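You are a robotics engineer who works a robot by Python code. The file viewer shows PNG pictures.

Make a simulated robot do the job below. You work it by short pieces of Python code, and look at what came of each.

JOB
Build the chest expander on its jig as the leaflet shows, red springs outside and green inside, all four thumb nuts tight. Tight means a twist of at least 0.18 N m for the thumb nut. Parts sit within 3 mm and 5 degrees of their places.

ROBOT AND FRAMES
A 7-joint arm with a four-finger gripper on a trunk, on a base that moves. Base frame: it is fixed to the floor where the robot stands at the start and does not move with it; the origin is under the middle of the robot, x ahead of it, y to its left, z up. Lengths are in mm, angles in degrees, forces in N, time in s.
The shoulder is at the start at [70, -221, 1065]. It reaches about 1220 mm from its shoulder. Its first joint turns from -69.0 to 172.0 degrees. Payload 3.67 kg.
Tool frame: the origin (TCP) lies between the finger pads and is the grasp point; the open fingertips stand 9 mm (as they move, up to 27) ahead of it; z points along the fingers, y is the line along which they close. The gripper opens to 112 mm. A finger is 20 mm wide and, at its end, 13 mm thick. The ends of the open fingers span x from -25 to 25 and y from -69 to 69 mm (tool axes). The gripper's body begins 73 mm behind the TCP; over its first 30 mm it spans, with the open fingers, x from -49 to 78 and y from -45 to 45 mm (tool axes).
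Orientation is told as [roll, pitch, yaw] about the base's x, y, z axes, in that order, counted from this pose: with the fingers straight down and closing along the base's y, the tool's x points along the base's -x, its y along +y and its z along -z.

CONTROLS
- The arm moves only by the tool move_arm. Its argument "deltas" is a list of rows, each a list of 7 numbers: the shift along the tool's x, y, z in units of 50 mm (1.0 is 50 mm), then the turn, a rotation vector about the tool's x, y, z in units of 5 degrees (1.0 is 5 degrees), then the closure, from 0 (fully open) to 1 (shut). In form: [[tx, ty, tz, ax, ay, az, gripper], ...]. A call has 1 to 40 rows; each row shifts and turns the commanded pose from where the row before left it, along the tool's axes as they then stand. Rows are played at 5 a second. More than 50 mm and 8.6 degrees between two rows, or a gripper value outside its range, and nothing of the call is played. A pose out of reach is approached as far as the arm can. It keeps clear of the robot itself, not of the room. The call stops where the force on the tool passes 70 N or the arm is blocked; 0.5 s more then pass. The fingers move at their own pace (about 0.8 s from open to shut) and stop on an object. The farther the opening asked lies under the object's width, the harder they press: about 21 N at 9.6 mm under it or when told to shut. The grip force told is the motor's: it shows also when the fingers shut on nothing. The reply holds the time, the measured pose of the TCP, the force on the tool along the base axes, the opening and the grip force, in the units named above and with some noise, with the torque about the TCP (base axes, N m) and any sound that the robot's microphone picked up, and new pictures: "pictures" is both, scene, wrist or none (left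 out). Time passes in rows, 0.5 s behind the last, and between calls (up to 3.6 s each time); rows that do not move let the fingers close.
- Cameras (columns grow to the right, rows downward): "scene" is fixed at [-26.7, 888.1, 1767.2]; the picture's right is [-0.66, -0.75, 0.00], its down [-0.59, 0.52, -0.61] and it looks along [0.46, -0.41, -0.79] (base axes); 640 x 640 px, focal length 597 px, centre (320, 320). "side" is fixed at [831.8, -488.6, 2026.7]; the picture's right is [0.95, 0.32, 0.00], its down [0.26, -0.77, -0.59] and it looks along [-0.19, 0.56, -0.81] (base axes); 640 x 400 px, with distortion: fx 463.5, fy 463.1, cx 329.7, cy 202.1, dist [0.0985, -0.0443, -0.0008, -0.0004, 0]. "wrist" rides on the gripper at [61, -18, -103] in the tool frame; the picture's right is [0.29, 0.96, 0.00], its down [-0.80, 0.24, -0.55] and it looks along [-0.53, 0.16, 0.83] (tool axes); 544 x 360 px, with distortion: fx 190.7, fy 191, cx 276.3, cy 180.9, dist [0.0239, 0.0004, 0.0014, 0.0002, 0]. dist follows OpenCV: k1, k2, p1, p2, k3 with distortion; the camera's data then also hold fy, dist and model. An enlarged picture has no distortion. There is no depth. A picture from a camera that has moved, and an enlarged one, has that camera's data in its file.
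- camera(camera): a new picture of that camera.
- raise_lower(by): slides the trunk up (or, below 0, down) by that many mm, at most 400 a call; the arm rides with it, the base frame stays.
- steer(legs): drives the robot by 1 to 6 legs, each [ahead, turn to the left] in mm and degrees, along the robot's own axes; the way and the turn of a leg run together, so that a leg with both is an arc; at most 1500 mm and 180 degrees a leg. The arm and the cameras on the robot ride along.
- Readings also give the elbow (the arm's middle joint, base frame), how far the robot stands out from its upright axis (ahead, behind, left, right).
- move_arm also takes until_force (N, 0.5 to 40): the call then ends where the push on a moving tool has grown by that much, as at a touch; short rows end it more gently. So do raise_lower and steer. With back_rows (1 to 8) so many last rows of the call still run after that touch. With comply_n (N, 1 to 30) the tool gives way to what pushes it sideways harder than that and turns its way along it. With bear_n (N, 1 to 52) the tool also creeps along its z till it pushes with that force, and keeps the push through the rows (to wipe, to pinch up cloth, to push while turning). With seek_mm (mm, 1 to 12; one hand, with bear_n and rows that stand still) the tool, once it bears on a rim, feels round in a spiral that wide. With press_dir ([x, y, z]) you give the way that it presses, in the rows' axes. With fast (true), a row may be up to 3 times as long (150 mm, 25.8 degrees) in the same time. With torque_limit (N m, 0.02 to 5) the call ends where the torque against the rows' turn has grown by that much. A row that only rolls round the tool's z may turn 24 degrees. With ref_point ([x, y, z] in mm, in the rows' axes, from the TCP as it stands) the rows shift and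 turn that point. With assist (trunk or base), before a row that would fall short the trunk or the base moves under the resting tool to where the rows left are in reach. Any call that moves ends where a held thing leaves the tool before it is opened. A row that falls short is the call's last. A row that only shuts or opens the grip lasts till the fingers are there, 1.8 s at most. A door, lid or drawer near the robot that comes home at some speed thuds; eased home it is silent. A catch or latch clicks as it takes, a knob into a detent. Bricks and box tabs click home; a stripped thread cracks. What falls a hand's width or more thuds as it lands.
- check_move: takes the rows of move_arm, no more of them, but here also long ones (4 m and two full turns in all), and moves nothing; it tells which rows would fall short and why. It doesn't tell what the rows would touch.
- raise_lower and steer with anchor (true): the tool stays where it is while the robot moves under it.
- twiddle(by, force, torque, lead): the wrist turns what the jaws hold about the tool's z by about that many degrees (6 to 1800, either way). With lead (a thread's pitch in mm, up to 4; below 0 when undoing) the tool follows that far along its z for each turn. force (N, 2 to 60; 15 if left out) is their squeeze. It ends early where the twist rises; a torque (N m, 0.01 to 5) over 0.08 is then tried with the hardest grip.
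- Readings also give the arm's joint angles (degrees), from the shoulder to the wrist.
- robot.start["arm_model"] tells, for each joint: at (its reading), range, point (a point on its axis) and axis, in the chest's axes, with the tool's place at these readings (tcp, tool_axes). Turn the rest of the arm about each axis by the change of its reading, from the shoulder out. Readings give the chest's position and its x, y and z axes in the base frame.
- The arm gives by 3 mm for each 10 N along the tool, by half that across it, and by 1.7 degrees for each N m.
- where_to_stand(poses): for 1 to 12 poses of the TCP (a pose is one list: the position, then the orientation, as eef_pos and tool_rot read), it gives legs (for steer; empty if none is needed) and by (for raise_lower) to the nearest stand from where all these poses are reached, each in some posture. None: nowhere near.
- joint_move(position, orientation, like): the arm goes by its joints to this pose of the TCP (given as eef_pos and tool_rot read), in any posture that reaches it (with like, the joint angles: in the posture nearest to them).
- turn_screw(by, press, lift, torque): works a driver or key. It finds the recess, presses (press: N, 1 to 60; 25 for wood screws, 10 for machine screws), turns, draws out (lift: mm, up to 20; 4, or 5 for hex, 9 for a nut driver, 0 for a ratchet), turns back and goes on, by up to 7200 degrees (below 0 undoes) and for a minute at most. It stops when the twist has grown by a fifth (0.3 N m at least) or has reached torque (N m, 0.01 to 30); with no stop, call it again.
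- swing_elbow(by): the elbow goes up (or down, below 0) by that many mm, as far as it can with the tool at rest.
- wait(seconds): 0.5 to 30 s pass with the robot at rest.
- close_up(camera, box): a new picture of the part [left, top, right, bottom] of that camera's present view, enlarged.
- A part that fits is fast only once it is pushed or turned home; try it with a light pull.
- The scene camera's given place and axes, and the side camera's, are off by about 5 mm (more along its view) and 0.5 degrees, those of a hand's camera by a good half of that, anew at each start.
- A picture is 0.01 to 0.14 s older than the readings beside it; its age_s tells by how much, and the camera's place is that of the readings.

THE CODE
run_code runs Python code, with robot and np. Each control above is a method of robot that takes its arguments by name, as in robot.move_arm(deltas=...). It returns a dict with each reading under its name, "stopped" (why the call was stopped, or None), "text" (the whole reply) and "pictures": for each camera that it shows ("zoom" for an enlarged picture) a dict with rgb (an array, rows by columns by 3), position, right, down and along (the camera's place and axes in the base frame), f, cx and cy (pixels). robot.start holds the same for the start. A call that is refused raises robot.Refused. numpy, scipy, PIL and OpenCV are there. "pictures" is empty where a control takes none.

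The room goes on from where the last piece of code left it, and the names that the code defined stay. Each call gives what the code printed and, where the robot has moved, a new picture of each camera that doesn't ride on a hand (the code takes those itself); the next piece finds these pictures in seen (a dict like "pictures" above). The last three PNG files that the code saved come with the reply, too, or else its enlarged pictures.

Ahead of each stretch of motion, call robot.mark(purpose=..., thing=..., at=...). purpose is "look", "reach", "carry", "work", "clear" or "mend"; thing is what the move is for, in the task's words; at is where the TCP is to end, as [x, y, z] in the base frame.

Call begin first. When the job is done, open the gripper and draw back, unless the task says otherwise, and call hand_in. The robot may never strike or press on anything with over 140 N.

Request:
begin()

```text
The code runs in /workdir/runs/start0.
t: 0.0
eef_pos: [215.1, 384.4, 1071.0]
tool_rot: [0.0, 0.0, 0.0]
ft_force: [-0.7, 0.3, -0.3]
moment: [0.01, 0.0, 0.02]
finger_gap: 112.1
grasp_force: 0.0
joint angles: [117.3, -20.0, 105.5, 105.6, 116.0, 88.1, -51.3]
elbow: [491.6, -9.5, 1293.9]
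trunk travel left (down, up): [-513.0, 327.0]
robot x, y, heading: [-1.6, 3.2, -0.1]
stands out: [586.0, 280.0, 463.0, 307.0]
chest position: [-0.8, 0.4, 1063.6]
chest axes: [[1.0, 0.0, -0.0001], [0.0, 1.0, 0.0], [0.0001, 0.0, 1.0]]
at 0 s; pictures: scene, side
```

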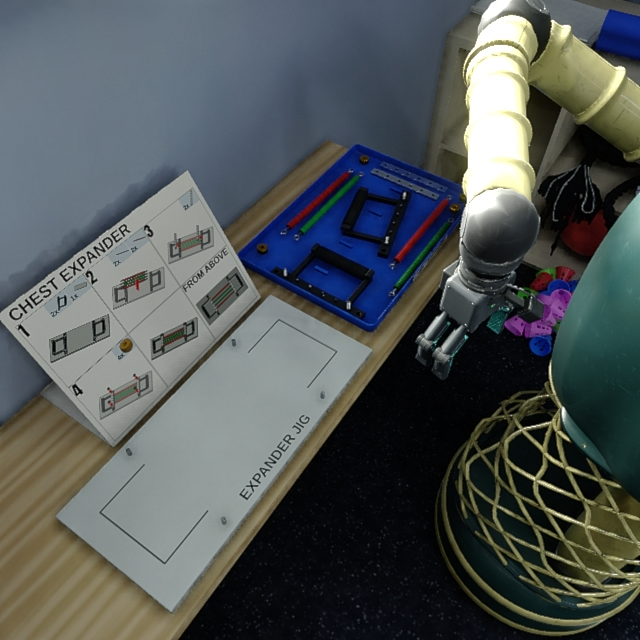

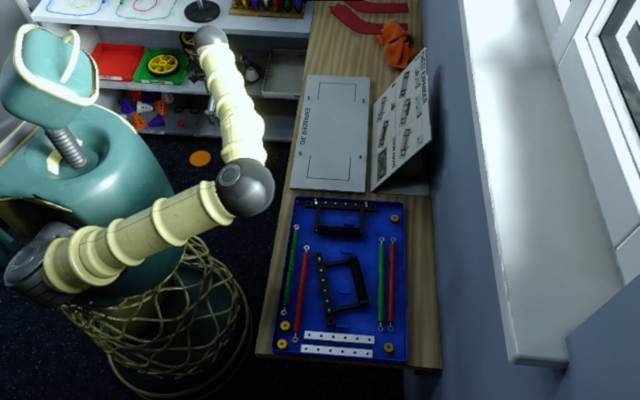

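```python
from PIL import Image
import cv2
def save(p,name,scale=1):
    im=Image.fromarray(np.asarray(p['rgb']).astype(np.uint8))
    if scale!=1: im=im.resize((int(im.width*scale),int(im.height*scale)),Image.LANCZOS)
    im.save(name)
print(robot.start.keys())
print(robot.start['arm_model'])
r=robot.close_up(camera='scene',box=[0,170,270,440])
z=r['pictures']['zoom']
print({k:(v if k!='rgb' else v.shape) for k,v in z.items()})
save(z,'a.png',1.6)
```

```text
dict_keys(['stopped', 'text', 't', 'eef_pos', 'tool_rot', 'ft_force', 'moment', 'finger_gap', 'grasp_force', 'joint angles', 'elbow', 'trunk travel left (down, up)', 'robot x, y, heading', 'stands out', 'chest position', 'chest axes', 'pictures', 'arm_model'])
{'at': [117.3, -19.98, 105.54, 105.64, 116.01, 88.13, -51.27], 'range': [[-66.0, 170.0], [-23.0, 147.0], [-147.0, 147.0], [2.0, 144.0], [-164.0, 164.0], [-115.0, 115.0], [-172.0, 172.0]], 'point': [[69.9, -136.2, 0.1], [69.9, -221.5, 0.1], [200.1, -168.2, 67.3], [488.9, -10.7, 227.4], [418.2, 130.0, 238.5], [214.1, 384.5, 227.9], [214.1, 384.5, 172.9]], 'axis': [[0.0, -1.0, 0.0], [0.4587, 0.0, -0.8886], [0.8351, 0.3417, 0.4311], [-0.3606, -0.2518, 0.8981], [-0.6252, 0.7798, -0.0324], [-0.7802, -0.6256, -0.0003], [0.0001, 0.0003, -1.0]], 'slides': [False, False, False, False, False, False, False], 'tcp': [214.1, 384.6, 6.4], 'tool_axes': [[-1.0, 0.0001, -0.0001], [0.0001, 1.0, 0.0003], [0.0001, 0.0003, -1.0]]}
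{'position': array([ -26.7,  888.1, 1767.2]), 'right': array([-0.6627, -0.7489,  0.    ]), 'down': array([-0.5927,  0.5244, -0.6113]), 'along': array([ 0.4578, -0.4051, -0.7914]), 'f': 1415.1, 'cx': 758.5, 'cy': 355.6, 'age_s': 0.03, 'rgb': (640, 640, 3)}
at 0 s; pictures: a.png
```

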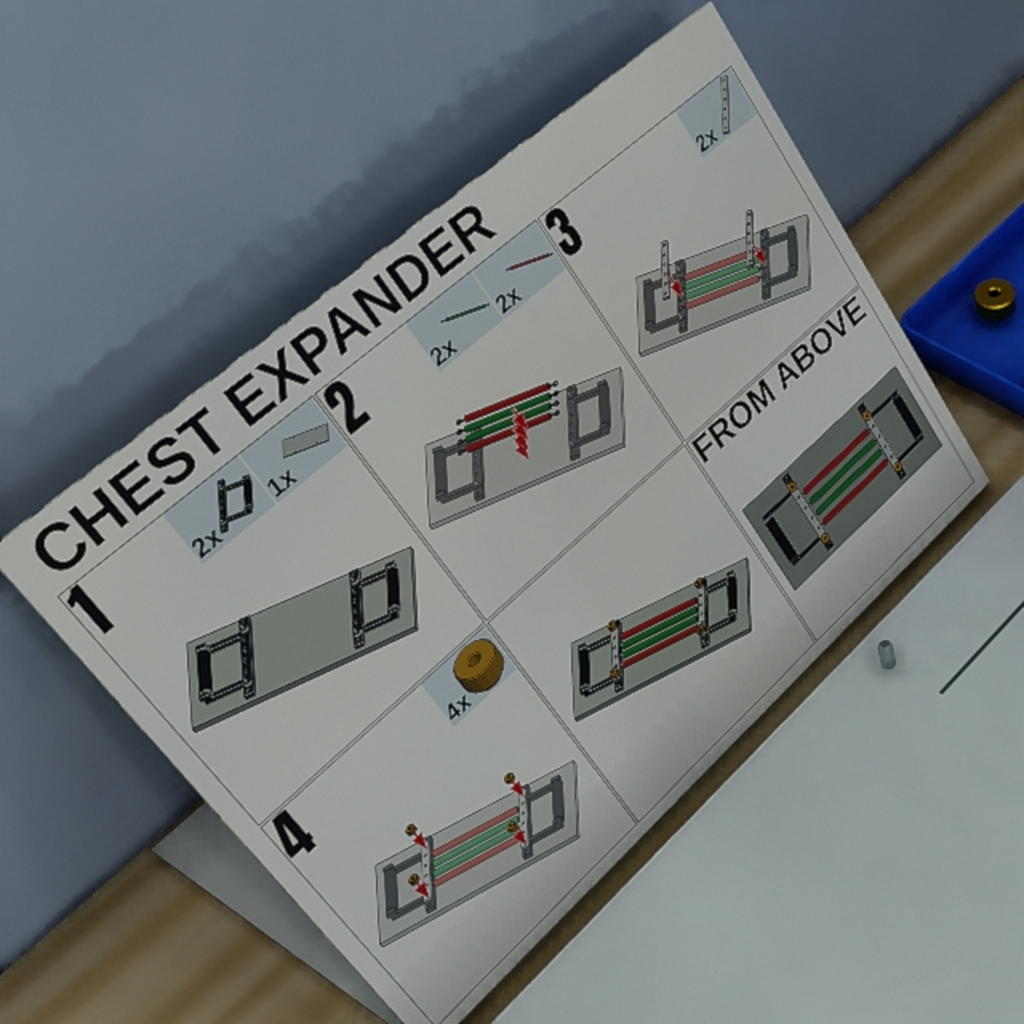

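```python
def zoom(cam,box,name=None,scale=1.5):
    r=robot.close_up(camera=cam,box=[int(round(b)) for b in box])
    z=r['pictures']['zoom']
    if name: save(z,name,scale)
    return z
z=zoom('scene',[30,285,130,385],'a.png')
z=zoom('scene',[95,220,195,320],'b.png')
z=zoom('scene',[145,255,255,365],'c.png')
```

```text
at 0 s; pictures: a.png, b.png, c.png
```

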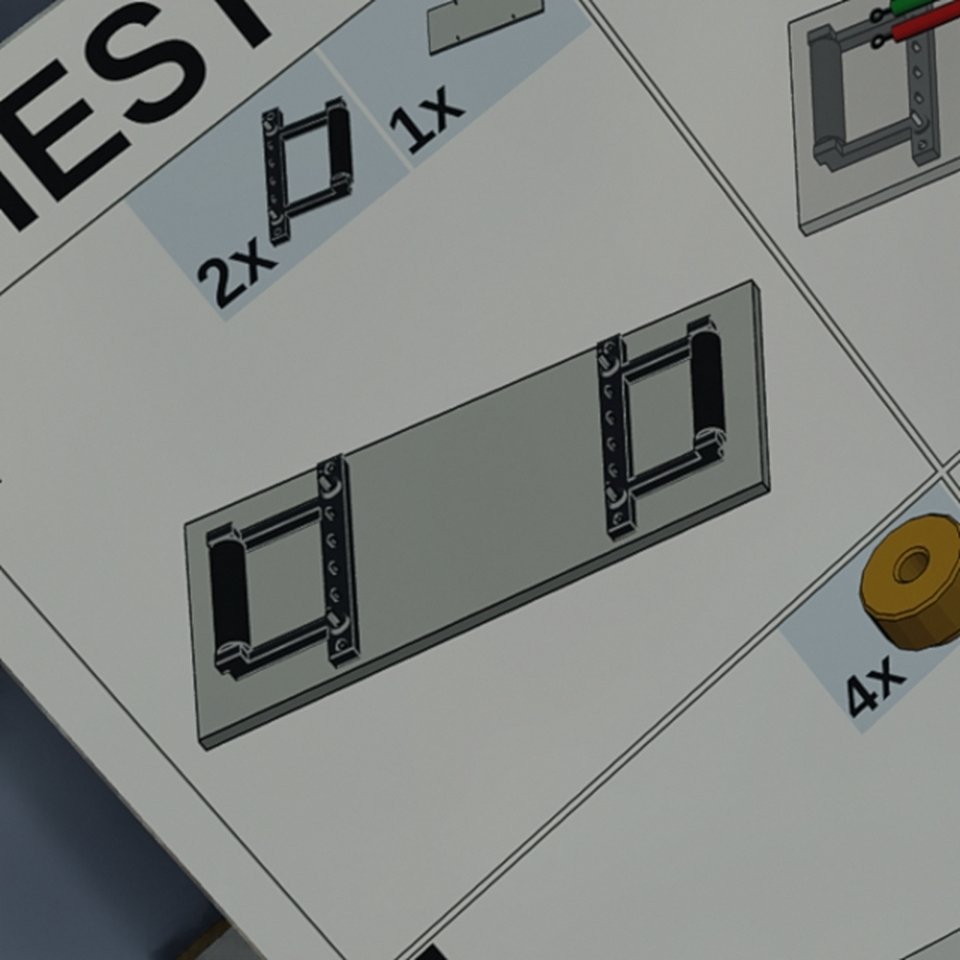

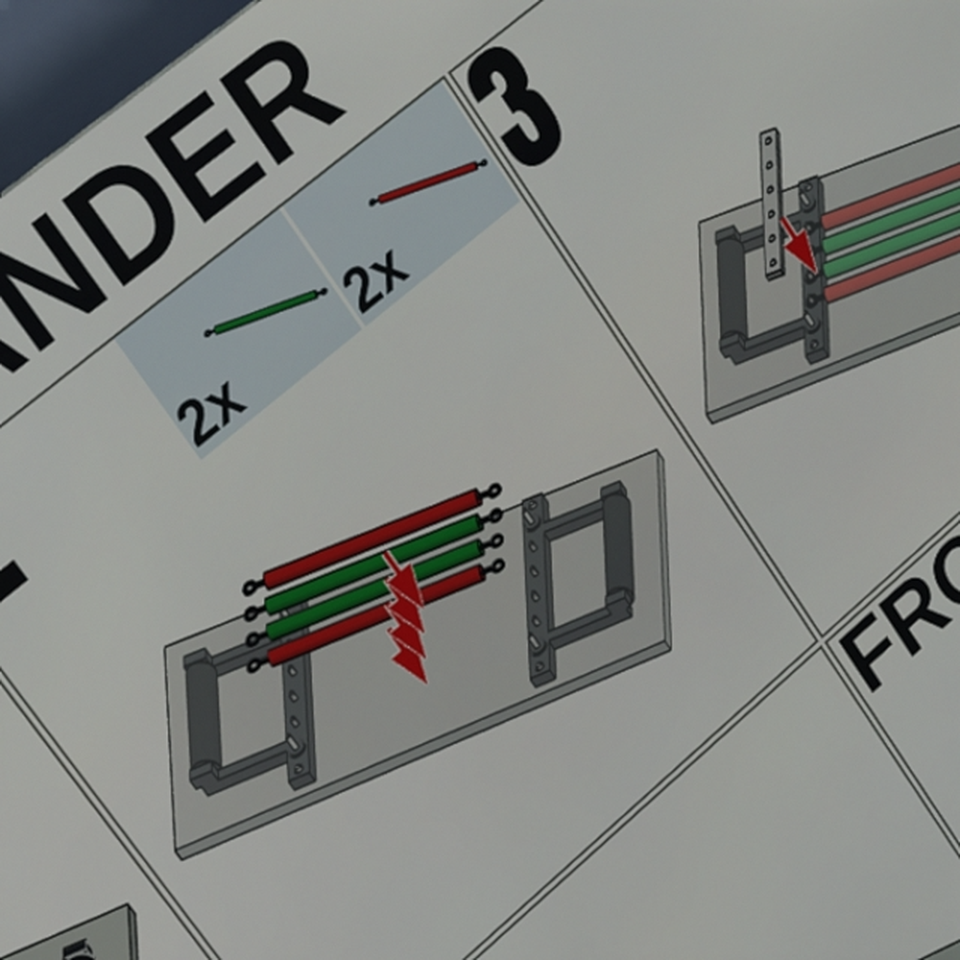

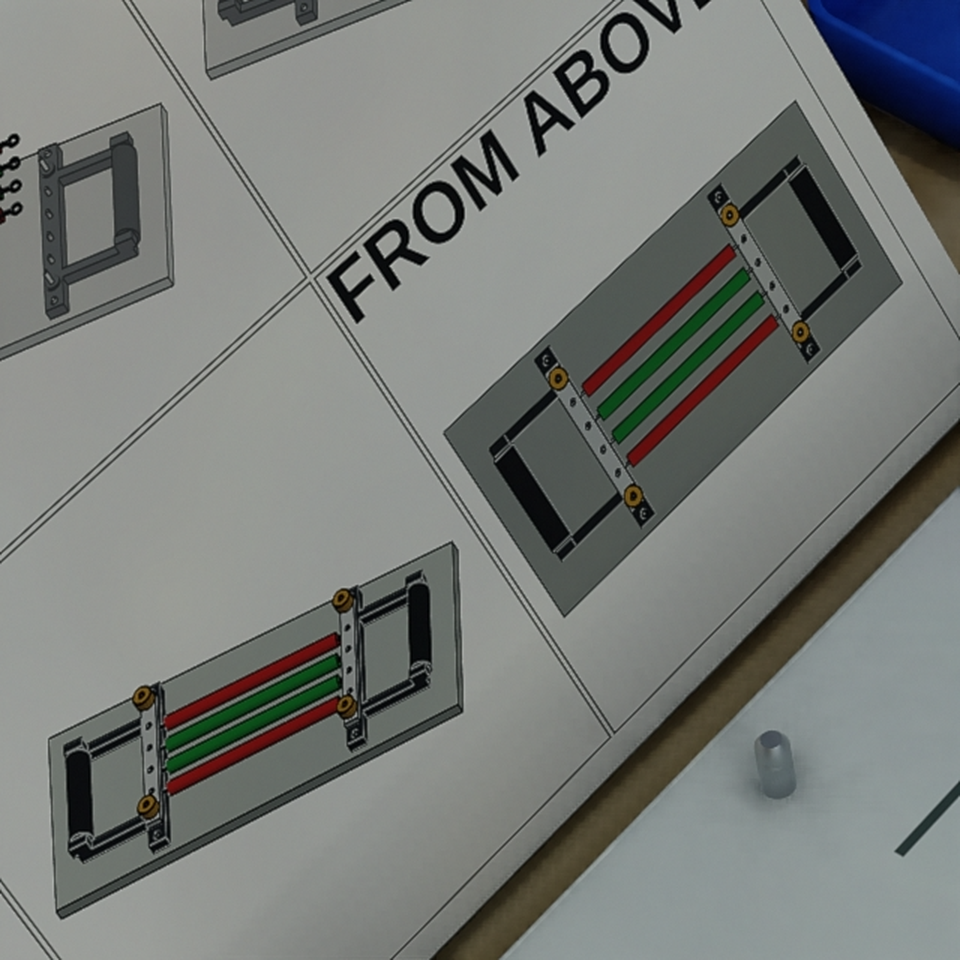

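```python
z=zoom('scene',[235,120,465,350],'a.png',1.8)
z=zoom('side',[215,190,475,370],'b.png',2)
print(z['rgb'].shape)
z=zoom('scene',[50,285,380,615],'c.png',1.6)
```

```text
(397, 640, 3)
at 0 s; pictures: a.png, b.png, c.png
```

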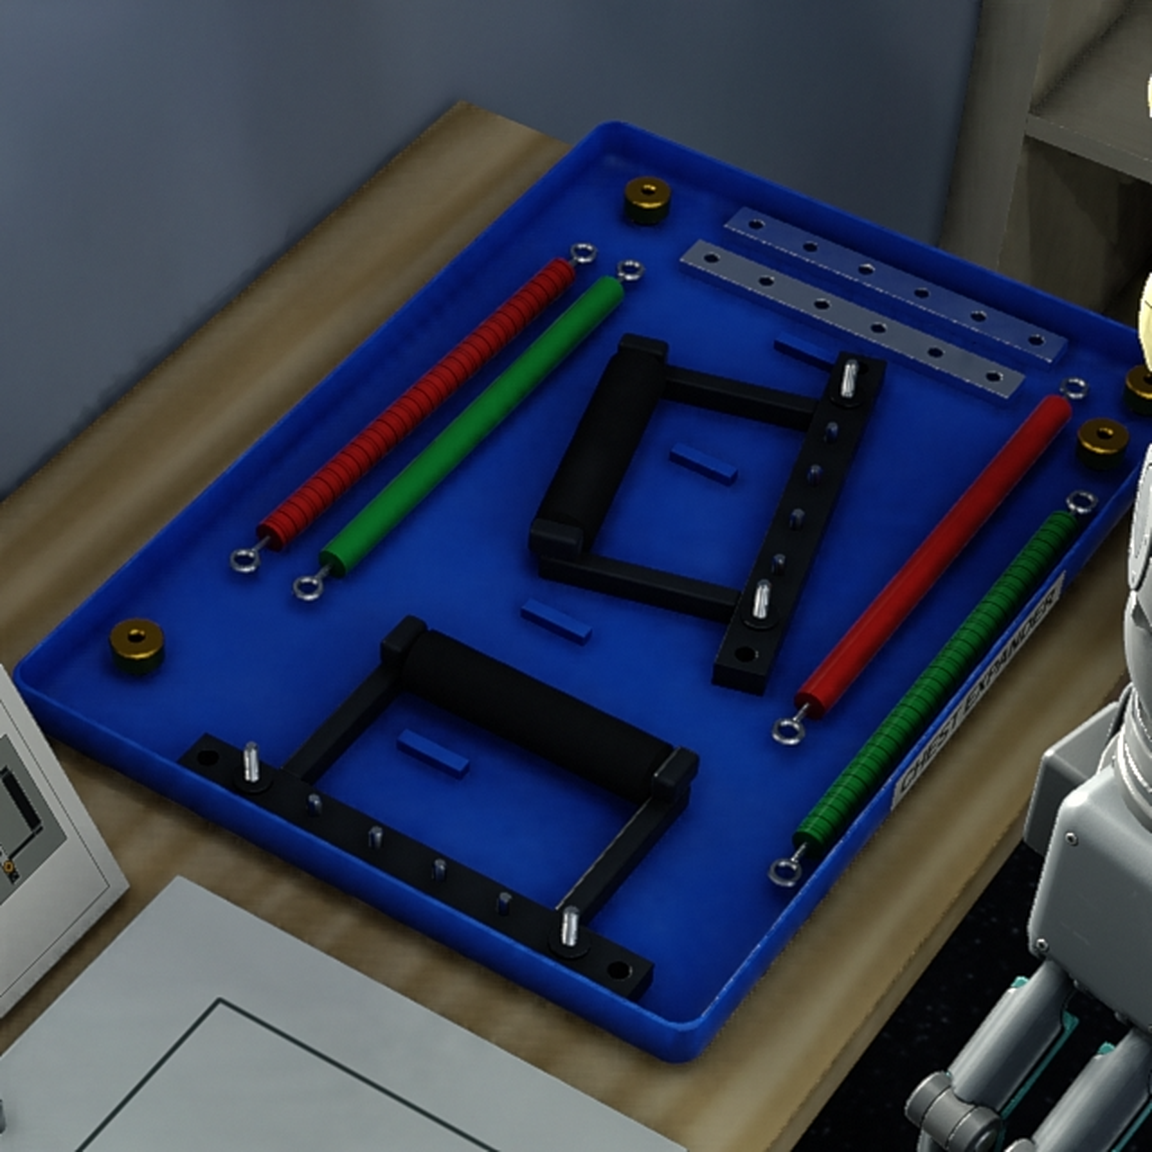

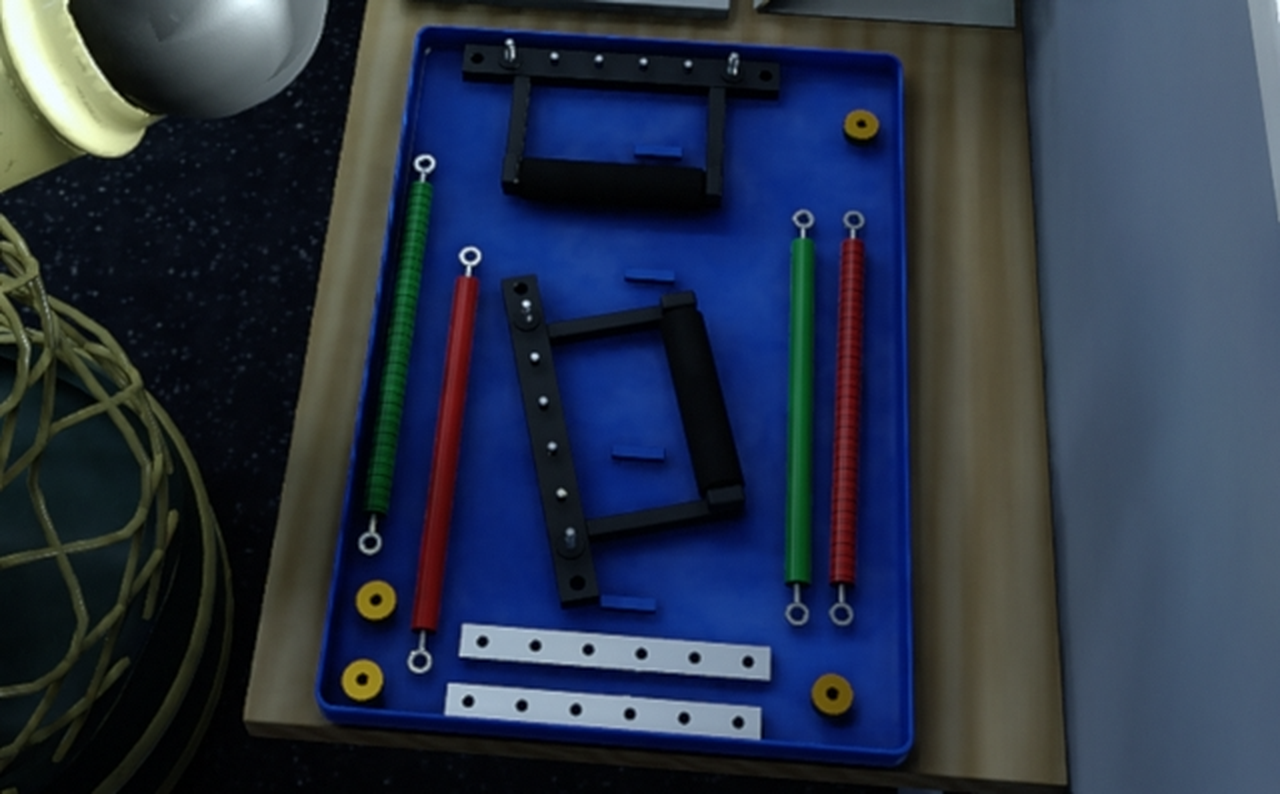

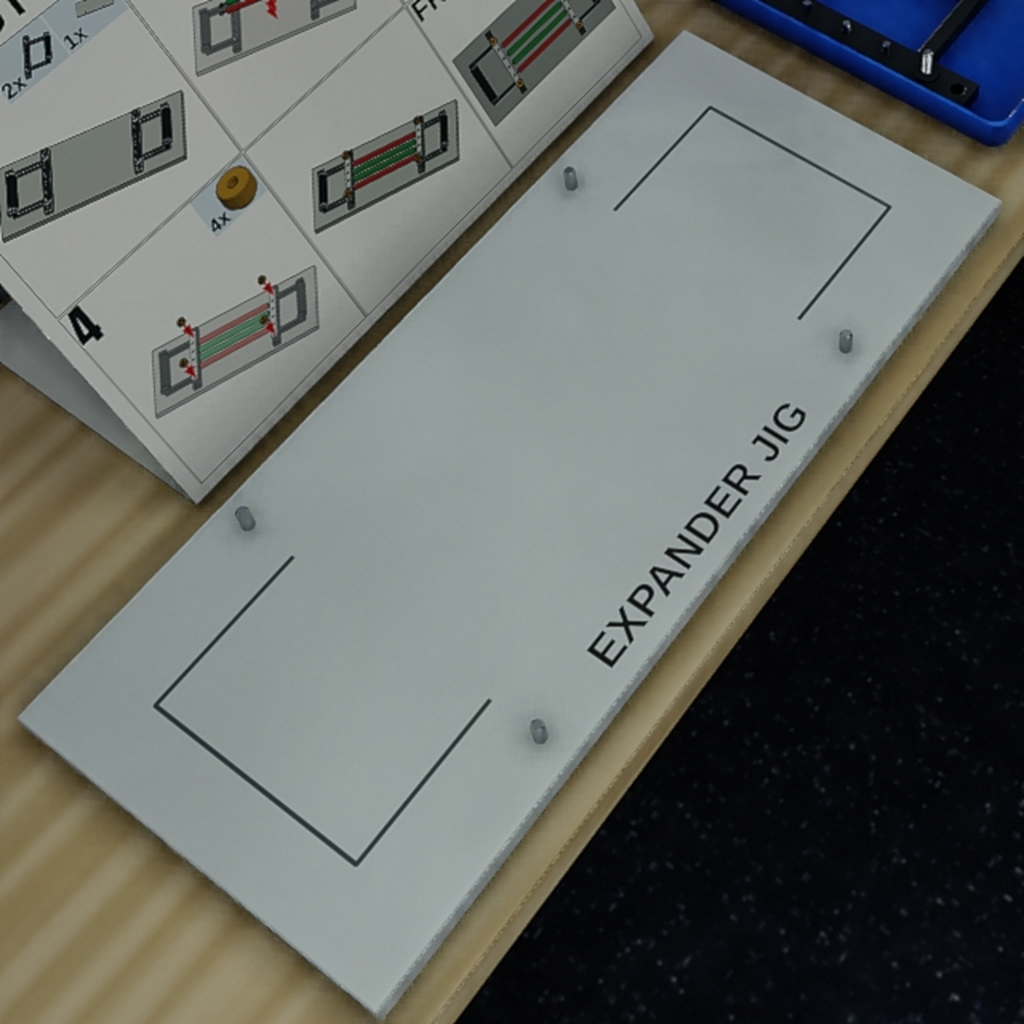

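```python
r=robot.camera(camera='wrist'); w=r['pictures']['wrist']; save(w,'a.png',2)
print({k:(v if k!='rgb' else v.shape) for k,v in w.items()})
z=zoom('scene',[395,280,505,390],'b.png',1.5)
z=zoom('side',[270,60,440,200],'c.png',2)
print({k:(v if k!='rgb' else v.shape) for k,v in z.items()})
print({k:(v if k!='rgb' else v.shape) for k,v in robot.start['pictures']['side'].items()})
print({k:(v if k!='rgb' else v.shape) for k,v in robot.start['pictures']['scene'].items()})
```

```text
{'position': array([ 152.3,  366.6, 1173.7]), 'right': array([-2.874e-01,  9.578e-01, -3.000e-04]), 'down': array([0.7977, 0.2395, 0.5534]), 'along': array([ 0.5301,  0.1588, -0.833 ]), 'f': 190.7, 'cx': 276.3, 'cy': 180.9, 'fy': 191.0, 'dist': array([0.0239, 0.0004, 0.0014, 0.0002, 0.    ]), 'model': 'radial', 'age_s': 0.047, 'rgb': (360, 544, 3)}
{'position': array([ 831.8, -488.6, 2026.7]), 'right': array([0.9473, 0.3203, 0.    ]), 'down': array([ 0.2593, -0.767 , -0.587 ]), 'along': array([-0.188 ,  0.556 , -0.8096]), 'f': 1325.4, 'cx': 248.2, 'cy': 402.6, 'age_s': 0.035, 'rgb': (397, 640, 3)}
{'position': array([ 831.8, -488.6, 2026.7]), 'right': array([0.9473, 0.3203, 0.    ]), 'down': array([ 0.2593, -0.767 , -0.587 ]), 'along': array([-0.188 ,  0.556 , -0.8096]), 'f': 463.5, 'cx': 329.7, 'cy': 202.1, 'fy': 463.1, 'dist': array([ 0.0985, -0.0443, -0.0008, -0.0004,  0.    ]), 'model': 'radial', 'age_s': 0.035, 'rgb': (400, 640, 3)}
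{'position': array([ -26.7,  888.1, 1767.2]), 'right': array([-0.6627, -0.7489,  0.    ]), 'down': array([-0.5927,  0.5244, -0.6113]), 'along': array([ 0.4578, -0.4051, -0.7914]), 'f': 597.0, 'cx': 320.0, 'cy': 320.0, 'age_s': 0.03, 'rgb': (640, 640, 3)}
at 0 s; pictures: a.png, b.png, c.png
```

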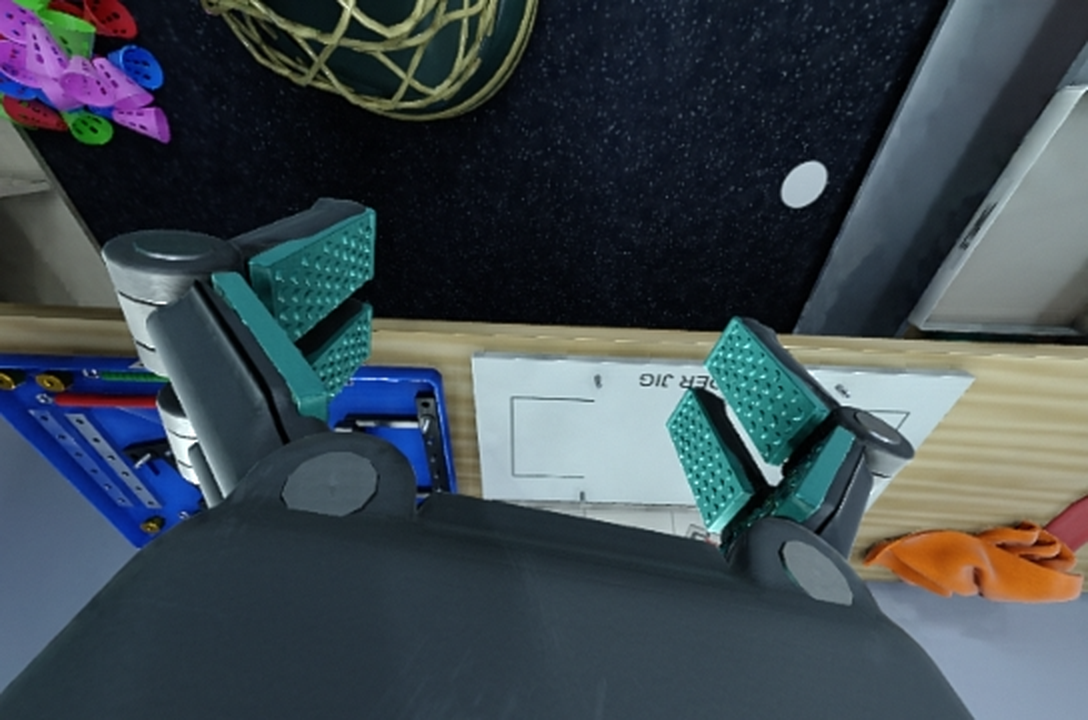

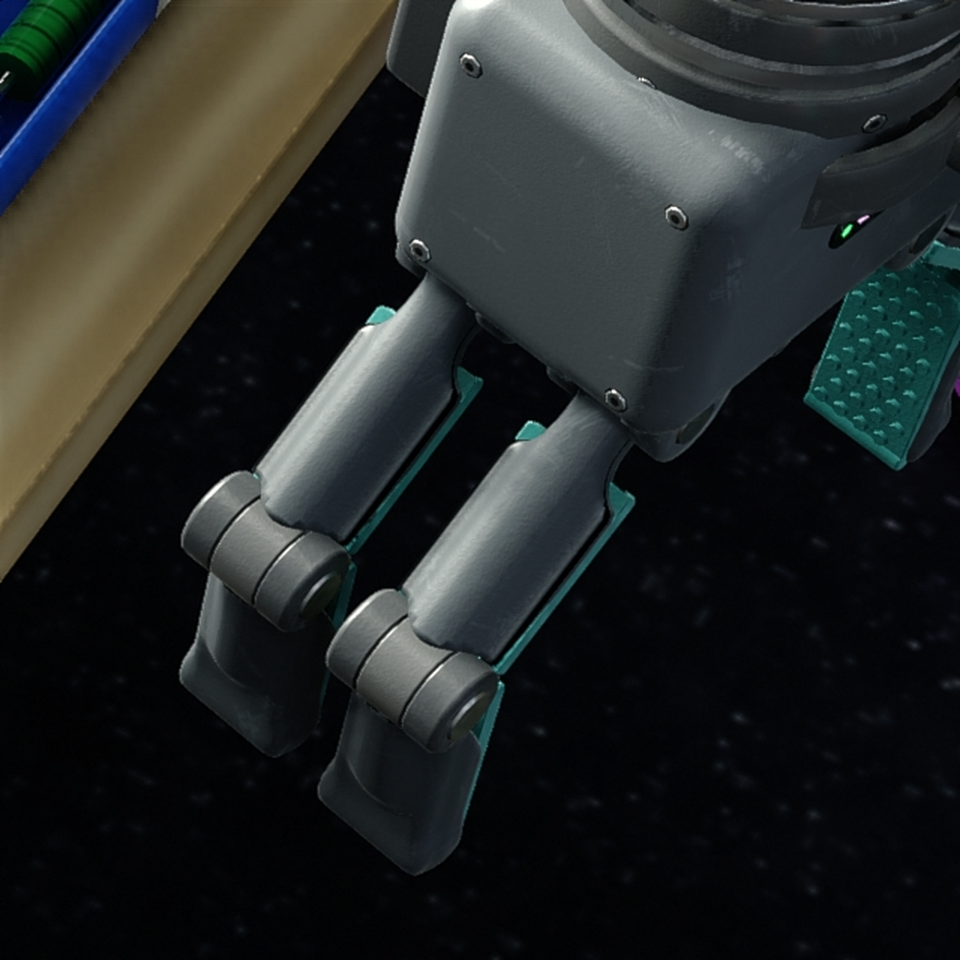

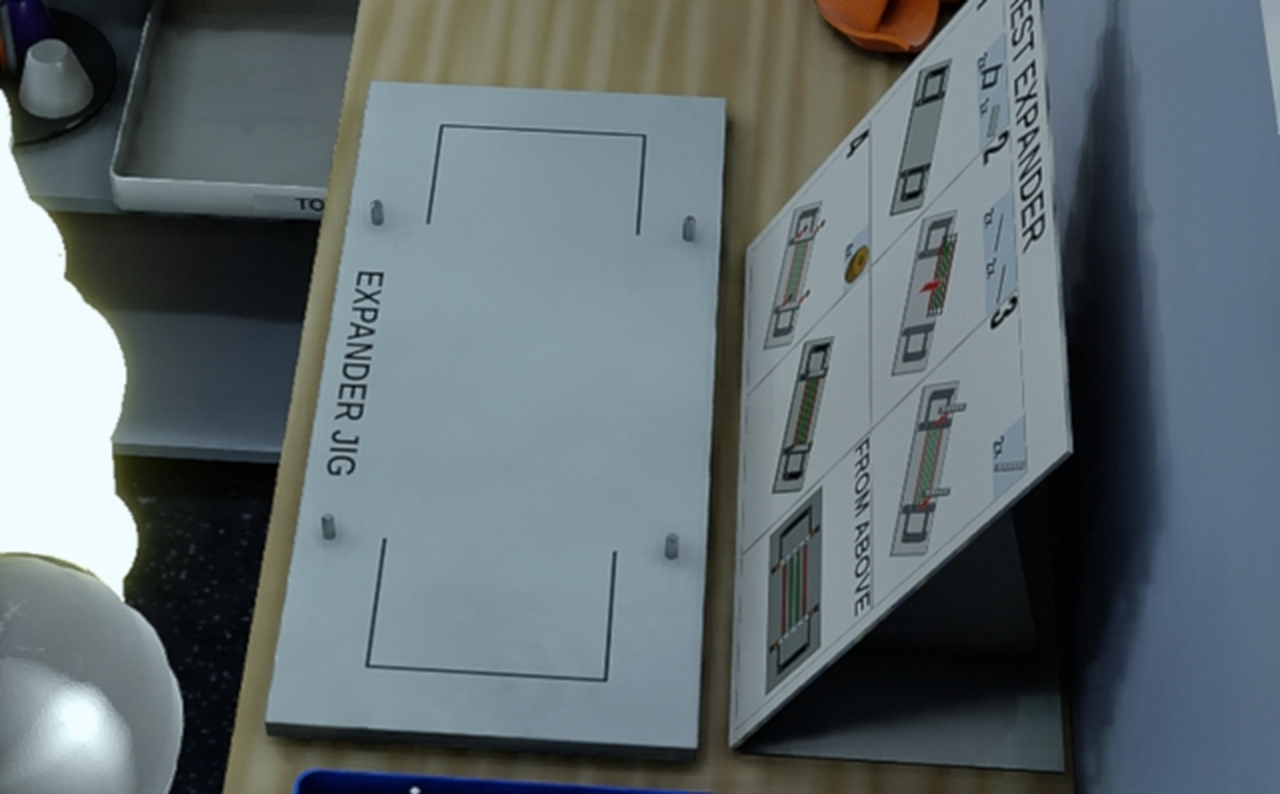

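```python
from scipy.spatial.transform import Rotation as Rot
from scipy.optimize import least_squares
np.set_printoptions(precision=2,suppress=True,linewidth=160)
def Rcam(p):
    R=np.array([p['right'],p['down'],p['along']],float).T
    U,S,Vt=np.linalg.svd(R); return U@Vt
def ray(p,u,v):
    d=Rcam(p)@np.array([(u-p['cx'])/p['f'],(v-p['cy'])/p.get('fy',p['f']),1.0])
    return np.array(p['position'],float),d/np.linalg.norm(d)
def tri(rays):
    A=np.zeros((3,3));b=np.zeros(3)
    for o,d in rays:
        M=np.eye(3)-np.outer(d,d);A+=M;b+=M@o
    X=np.linalg.solve(A,b)
    return X,[np.linalg.norm(np.cross(X-o,d)) for o,d in rays]
zs=zoom('scene',[50,285,380,615]); zd=zoom('side',[270,60,440,200])
pairs={'c_fr':((686,31),(697,749)),'c_nr':((1000,202),(266,723)),'c_nl':((381,1016),(371,82)),'c_fl':((19,718),(726,98)),
'l_fr':((710,107),(606,680)),'l_nr':((890,207),(368,666)),'l_nl':((357,864),(441,126)),'l_fl':((155,707),(646,135)),
'p_fr':((570,170),(672,537)),'p_nr':((846,334),(327,517)),'p_nl':((537,724),(376,203)),'p_fl':((242,511),(690,219))}
for k,(a,b) in pairs.items():
    X,e=tri([ray(zs,a[0]/1.6,a[1]/1.6),ray(zd,b[0]/2,b[1]/2)]); print(k,X,np.round(e,2))
zs=zoom('scene',[235,120,465,350]); zd=zoom('side',[215,190,475,370])
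pairs={'nut1':((136,636),(861,124)),'nut2':((648,190),(832,693)),'nut3':((1104,434),(375,600)),
'R1a':((244,560),(853,219)),'R1b':((583,253),(841,614)),'G1a':((307,587),(803,218)),'G1b':((630,270),(797,614)),
'R2a':((788,731),(470,257)),'R2b':((1073,387),(420,660)),'G2a':((785,872),(424,162)),'G2b':((1081,502),(370,543)),
'H1far':((207,757),(765,75)),'H1near':((619,970),(477,58)),'H2a':((744,654),(520,287)),
'S1far':((711,258),(748,661)),'S1near':((993,377),(482,641)),'S2far':((756,224),(738,722)),'S2near':((1036,340),(468,701))}
for k,(a,b) in pairs.items():
    X,e=tri([ray(zs,a[0]/1.8,a[1]/1.8),ray(zd,b[0]/2,b[1]/2)]); print(k,X,np.round(e,2))
```

```text
c_fr [646.45 427.5  804.43] [1.92 1.92]
c_nr [404.07 366.08 803.85] [3. 3.]
c_nl [263.14 919.48 808.39] [1.15 1.15]
c_fl [506.9  981.74 810.67] [2.07 2.07]
l_fr [582.5  457.5  807.46] [2.56 2.56]
l_nr [446.13 422.62 807.04] [2.51 2.51]
l_nl [327.67 889.5  810.71] [2.63 2.63]
l_fl [465.14 925.9  810.76] [2.14 2.14]
p_fr [590.85 562.52 824.8 ] [2.46 2.46]
p_nr [387.73 511.32 824.12] [2.81 2.81]
p_nl [319.31 783.33 826.93] [2.72 2.72]
p_fl [522.48 835.61 827.04] [2.45 2.45]
nut1 [764.97 356.86 809.32] [2.82 2.82]
nut2 [848.39 -43.55 802.31] [3.38 3.38]
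nut3 [569.06 -77.45 803.02] [4.61 4.61]
R1a [778.46 284.09 799.87] [2.75 2.75]
R1b [841.28   8.95 793.83] [3.22 3.22]
G1a [745.49 273.7  800.04] [2.88 2.88]
G1b [815.65   0.28 793.82] [3.3 3.3]
R2a [537.66 171.28 798.4 ] [3.55 3.55]
R2b [ 607.05 -100.9   794.15] [4.47 4.47]
G2a [480.48 232.13 800.85] [3.51 3.51]
G2b [550.3  -41.17 794.68] [4.51 4.51]
H1far [688.68 377.74 807.22] [2.96 2.96]
H1near [485.9  325.03 806.95] [3.06 3.06]
H2a [579.49 157.01 804.65] [3.77 3.77]
S1far [795.28 -37.63 793.54] [3.52 3.52]
S1near [638.41 -77.54 793.52] [4.29 4.29]
S2far [799.85 -75.05 792.88] [3.64 3.64]
S2near [ 643.16 -114.79  793.07] [4.34 4.34]
at 0 s; pictures: 013_zoom.png, 014_zoom.png, 015_zoom.png
```

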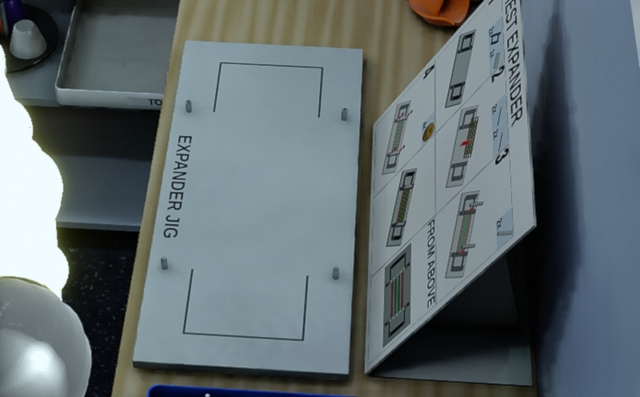

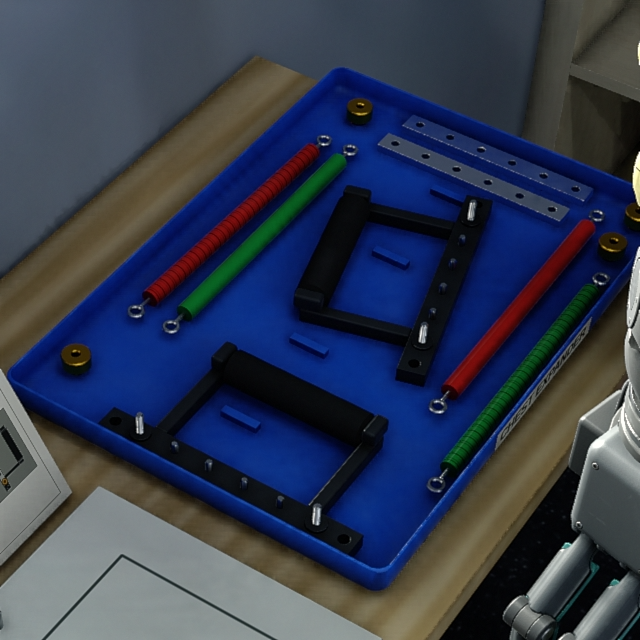

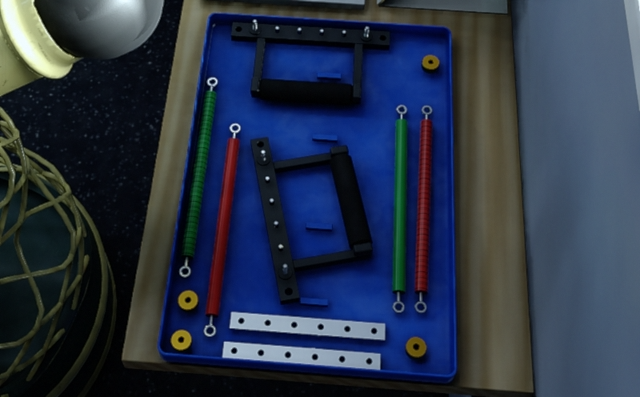

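```python
CAM0={c:robot.start['pictures'][c] for c in ('scene','side')}
def proj(p,X):
    X=np.atleast_2d(np.array(X,float))
    q=(X-np.array(p['position']))@Rcam(p)
    x=q[:,0]/q[:,2];y=q[:,1]/q[:,2]
    if 'dist' in p and p['dist'] is not None:
        k1,k2,p1,p2,k3=p['dist'];r2=x*x+y*y
        s=1+k1*r2+k2*r2*r2+k3*r2**3
        x,y=x*s+2*p1*x*y+p2*(r2+2*x*x),y*s+p1*(r2+2*y*y)+2*p2*x*y
    return np.stack([p['f']*x+p['cx'],p.get('fy',p['f'])*y+p['cy']],1)
def zoomavg(cam,box,n=3):
    zs=[robot.close_up(camera=cam,box=[int(round(b)) for b in box])['pictures']['zoom'] for i in range(n)]
    z=dict(zs[0]); z['rgb']=np.mean([np.asarray(q['rgb'],float) for q in zs],0); z['cam']=cam
    for k in ('position','right','down','along'): z[k]=np.mean([q[k] for q in zs],0)
    return z
def zat(cam,X,mag=6,n=3):
    u,v=proj(CAM0[cam],X)[0]
    W,H=(640,640) if cam=='scene' else (640,400)
    w,h=W/mag,H/mag
    l=min(max(u-w/2,0),W-w);t=min(max(v-h/2,0),H-h)
    return zoomavg(cam,[l,t,l+w,t+h],n)
def saveg(z,name,scale=1.5,g=1.0):
    a=(np.clip(np.asarray(z['rgb'],float)/255,0,1)**g*255)
    save({'rgb':a},name,scale)
saveg(zat('scene',[520,320,805],10),'a.png',1.6,0.6)
saveg(zat('scene',[620,-70,797],10),'b.png',1.6,0.6)
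saveg(zat('side',[620,-80,797],8),'c.png',2,0.7)
```

```text
at 0 s; pictures: a.png, b.png, c.png
```

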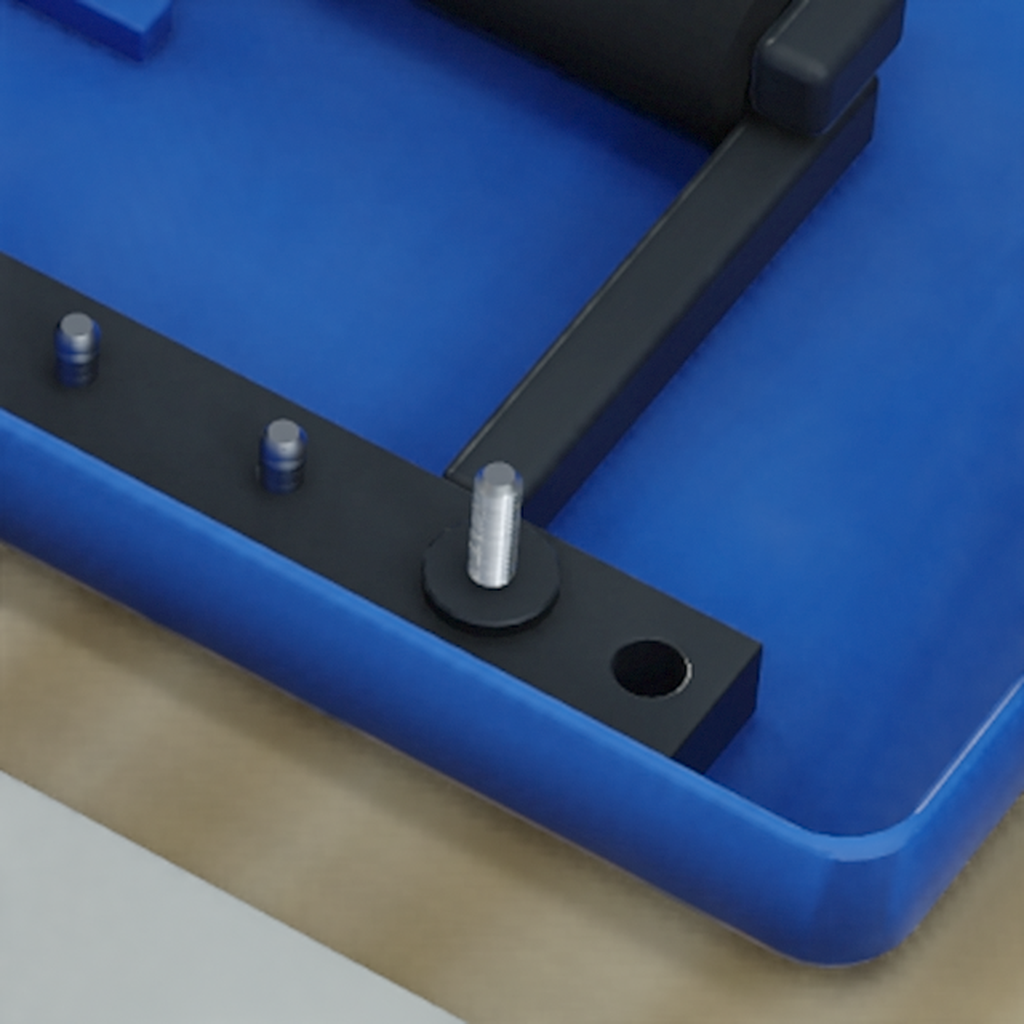

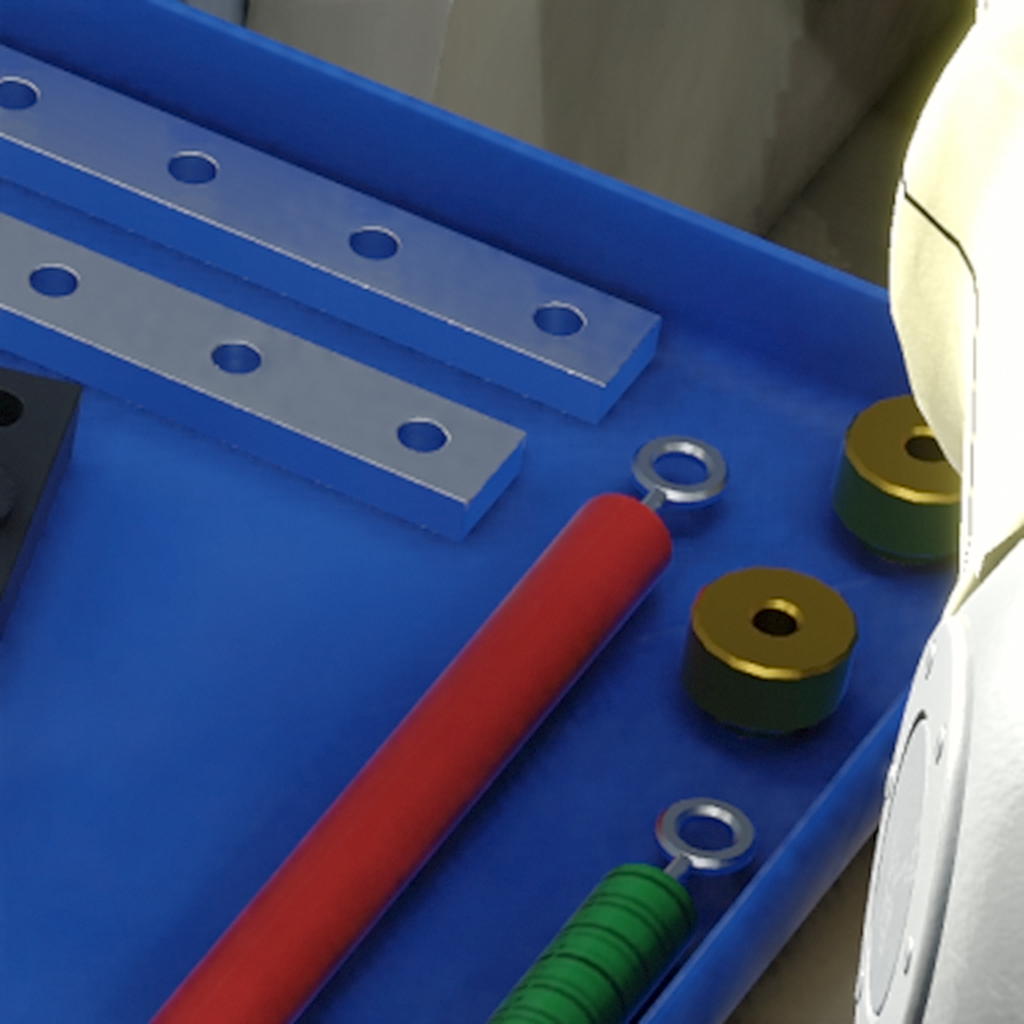

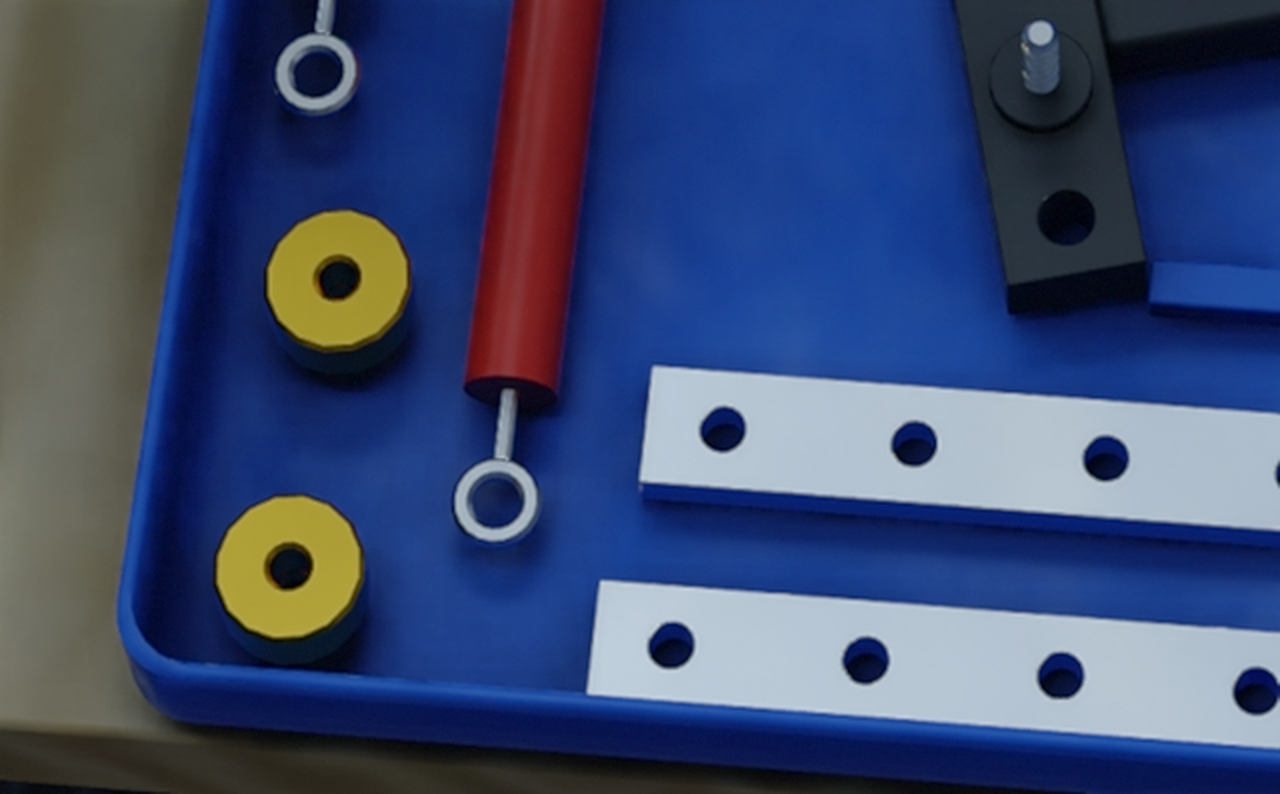

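```python
CAL={'scene':np.zeros(6),'side':np.zeros(6)}
R0={c:Rcam(CAM0[c]) for c in CAL}; P0={c:np.array(CAM0[c]['position'],float) for c in CAL}
def campose(c,cal=None):
    k=(cal or CAL)[c]
    return P0[c]+R0[c]@k[:3], R0[c]@Rot.from_rotvec(np.radians(k[3:])).as_matrix()
def nproj(c,X,cal=None):
    P,R=campose(c,cal); q=(np.atleast_2d(X)-P)@R
    return q[:,:2]/q[:,2:3]
def nray(c,n,cal=None):
    P,R=campose(c,cal); d=R@np.array([n[0],n[1],1.]); return P,d/np.linalg.norm(d)
def px2n(z,u,v): return np.array([(u-z['cx'])/z['f'],(v-z['cy'])/z['f']])
def zproj(z,X): return nproj(z['cam'],X)*z['f']+np.array([z['cx'],z['cy']])
OBS0={}
for k,(a,b) in pairs.items(): OBS0[k]={'scene':px2n(zs,a[0]/1.8,a[1]/1.8),'side':px2n(zd,b[0]/2,b[1]/2)}
zs1=zoom('scene',[50,285,380,615]); zd1=zoom('side',[270,60,440,200])
pairs1={'l_fr':((710,107),(606,680)),'l_nr':((890,207),(368,666)),'l_nl':((357,864),(441,126)),'l_fl':((155,707),(646,135)),
'p_fr':((570,170),(672,537)),'p_nr':((846,334),(327,517)),'p_nl':((537,724),(376,203)),'p_fl':((242,511),(690,219))}
for k,(a,b) in pairs1.items(): OBS0[k]={'scene':px2n(zs1,a[0]/1.6,a[1]/1.6),'side':px2n(zd1,b[0]/2,b[1]/2)}
groups=[['l_fr','l_nr','l_nl','l_fl'],['p_fr','p_nr','p_nl','p_fl'],['nut1','nut2','nut3'],['R1a','R1b','G1a','G1b','R2a','R2b','G2a','G2b'],['H1far','H1near','H2a'],['S1far','S1near','S2far','S2near']]
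def tri_obs(o,cal=None):
    return tri([nray(c,o[c],cal) for c in o])
def sdist(o,cal=None):
    (p1,d1),(p2,d2)=nray('scene',o['scene'],cal),nray('side',o['side'],cal)
    n=np.cross(d1,d2); return (p2-p1)@n/np.linalg.norm(n)
PRI=np.array([3,3,6,.3,.3,.3]*2)
def res(x):
    cal={'scene':x[:6],'side':x[6:]}
    r=list(x/PRI)
    for k,o in OBS0.items(): r.append(sdist(o,cal)/0.5)
    for g in groups:
        zz=np.array([tri_obs(OBS0[k],cal)[0][2] for k in g]); r+=list((zz-zz.mean())/0.5)
    return np.array(r)
s=least_squares(res,np.zeros(12)); CAL={'scene':s.x[:6],'side':s.x[6:]}; print(CAL,s.cost)
PT={}
for k,o in OBS0.items(): PT[k]=tri_obs(o)[0]; print(k,PT[k],round(sdist(o),2))
r=robot.camera(camera='wrist'); print(r.keys(), r['text'])
print(np.array([robot.camera(camera='wrist')['pictures']['wrist']['position'] for i in range(6)]))
Image.new('RGB',(8,8)).save('a.png')
```

```text
{'scene': array([ 0.36,  0.1 ,  1.21,  0.62,  0.72, -0.34]), 'side': array([ 0.26, -0.4 , -0.33, -0.11, -0.18,  0.02])} 20.181363662569908
nut1 [760.53 341.49 822.62] -0.57
nut2 [842.63 -56.25 822.76] -0.07
nut3 [566.68 -89.74 822.4 ] -0.09
R1a [773.84 268.99 814.44] -0.16
R1b [835.67  -4.31 813.4 ] 0.01
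G1a [741.24 258.71 814.62] -0.23
G1b [810.37 -12.89 813.4 ] 0.1
R2a [535.45 157.21 813.65] 0.09
R2b [ 604.21 -113.02  814.31] 0.19
G2a [478.68 217.89 814.94] -0.03
G2b [548.05 -53.8  813.46] -0.07
H1far [684.97 362.42 819.99] -0.61
H1near [483.96 310.42 819.72] 0.19
H2a [576.95 142.98 820.21] -0.53
S1far [790.22 -50.44 813.71] 0.08
S1near [635.23 -89.91 813.48] 0.09
S2far [794.66 -87.47 813.79] 0.11
S2near [ 639.91 -126.79  813.73] 0.31
l_fr [579.62 442.12 818.88] 0.28
l_nr [444.33 407.74 818.5 ] 0.89
l_nl [325.9  872.65 818.27] -0.36
l_fl [462.25 908.39 818.04] 0.94
p_fr [587.8  546.89 834.79] 0.06
p_nr [386.22 496.47 834.2 ] -0.11
p_nl [317.79 767.5  834.74] -0.64
p_fl [519.39 818.86 834.55] 0.1
dict_keys(['stopped', 'text', 'taken', 'pictures']) taken
[[ 152.3  366.6 1173.7]
 [ 152.3  366.6 1173.7]
 [ 152.3  366.6 1173.7]
 [ 152.3  366.6 1173.7]
 [ 152.3  366.6 1173.7]
 [ 152.3  366.6 1173.7]]
at 0 s; pictures: a.png
```

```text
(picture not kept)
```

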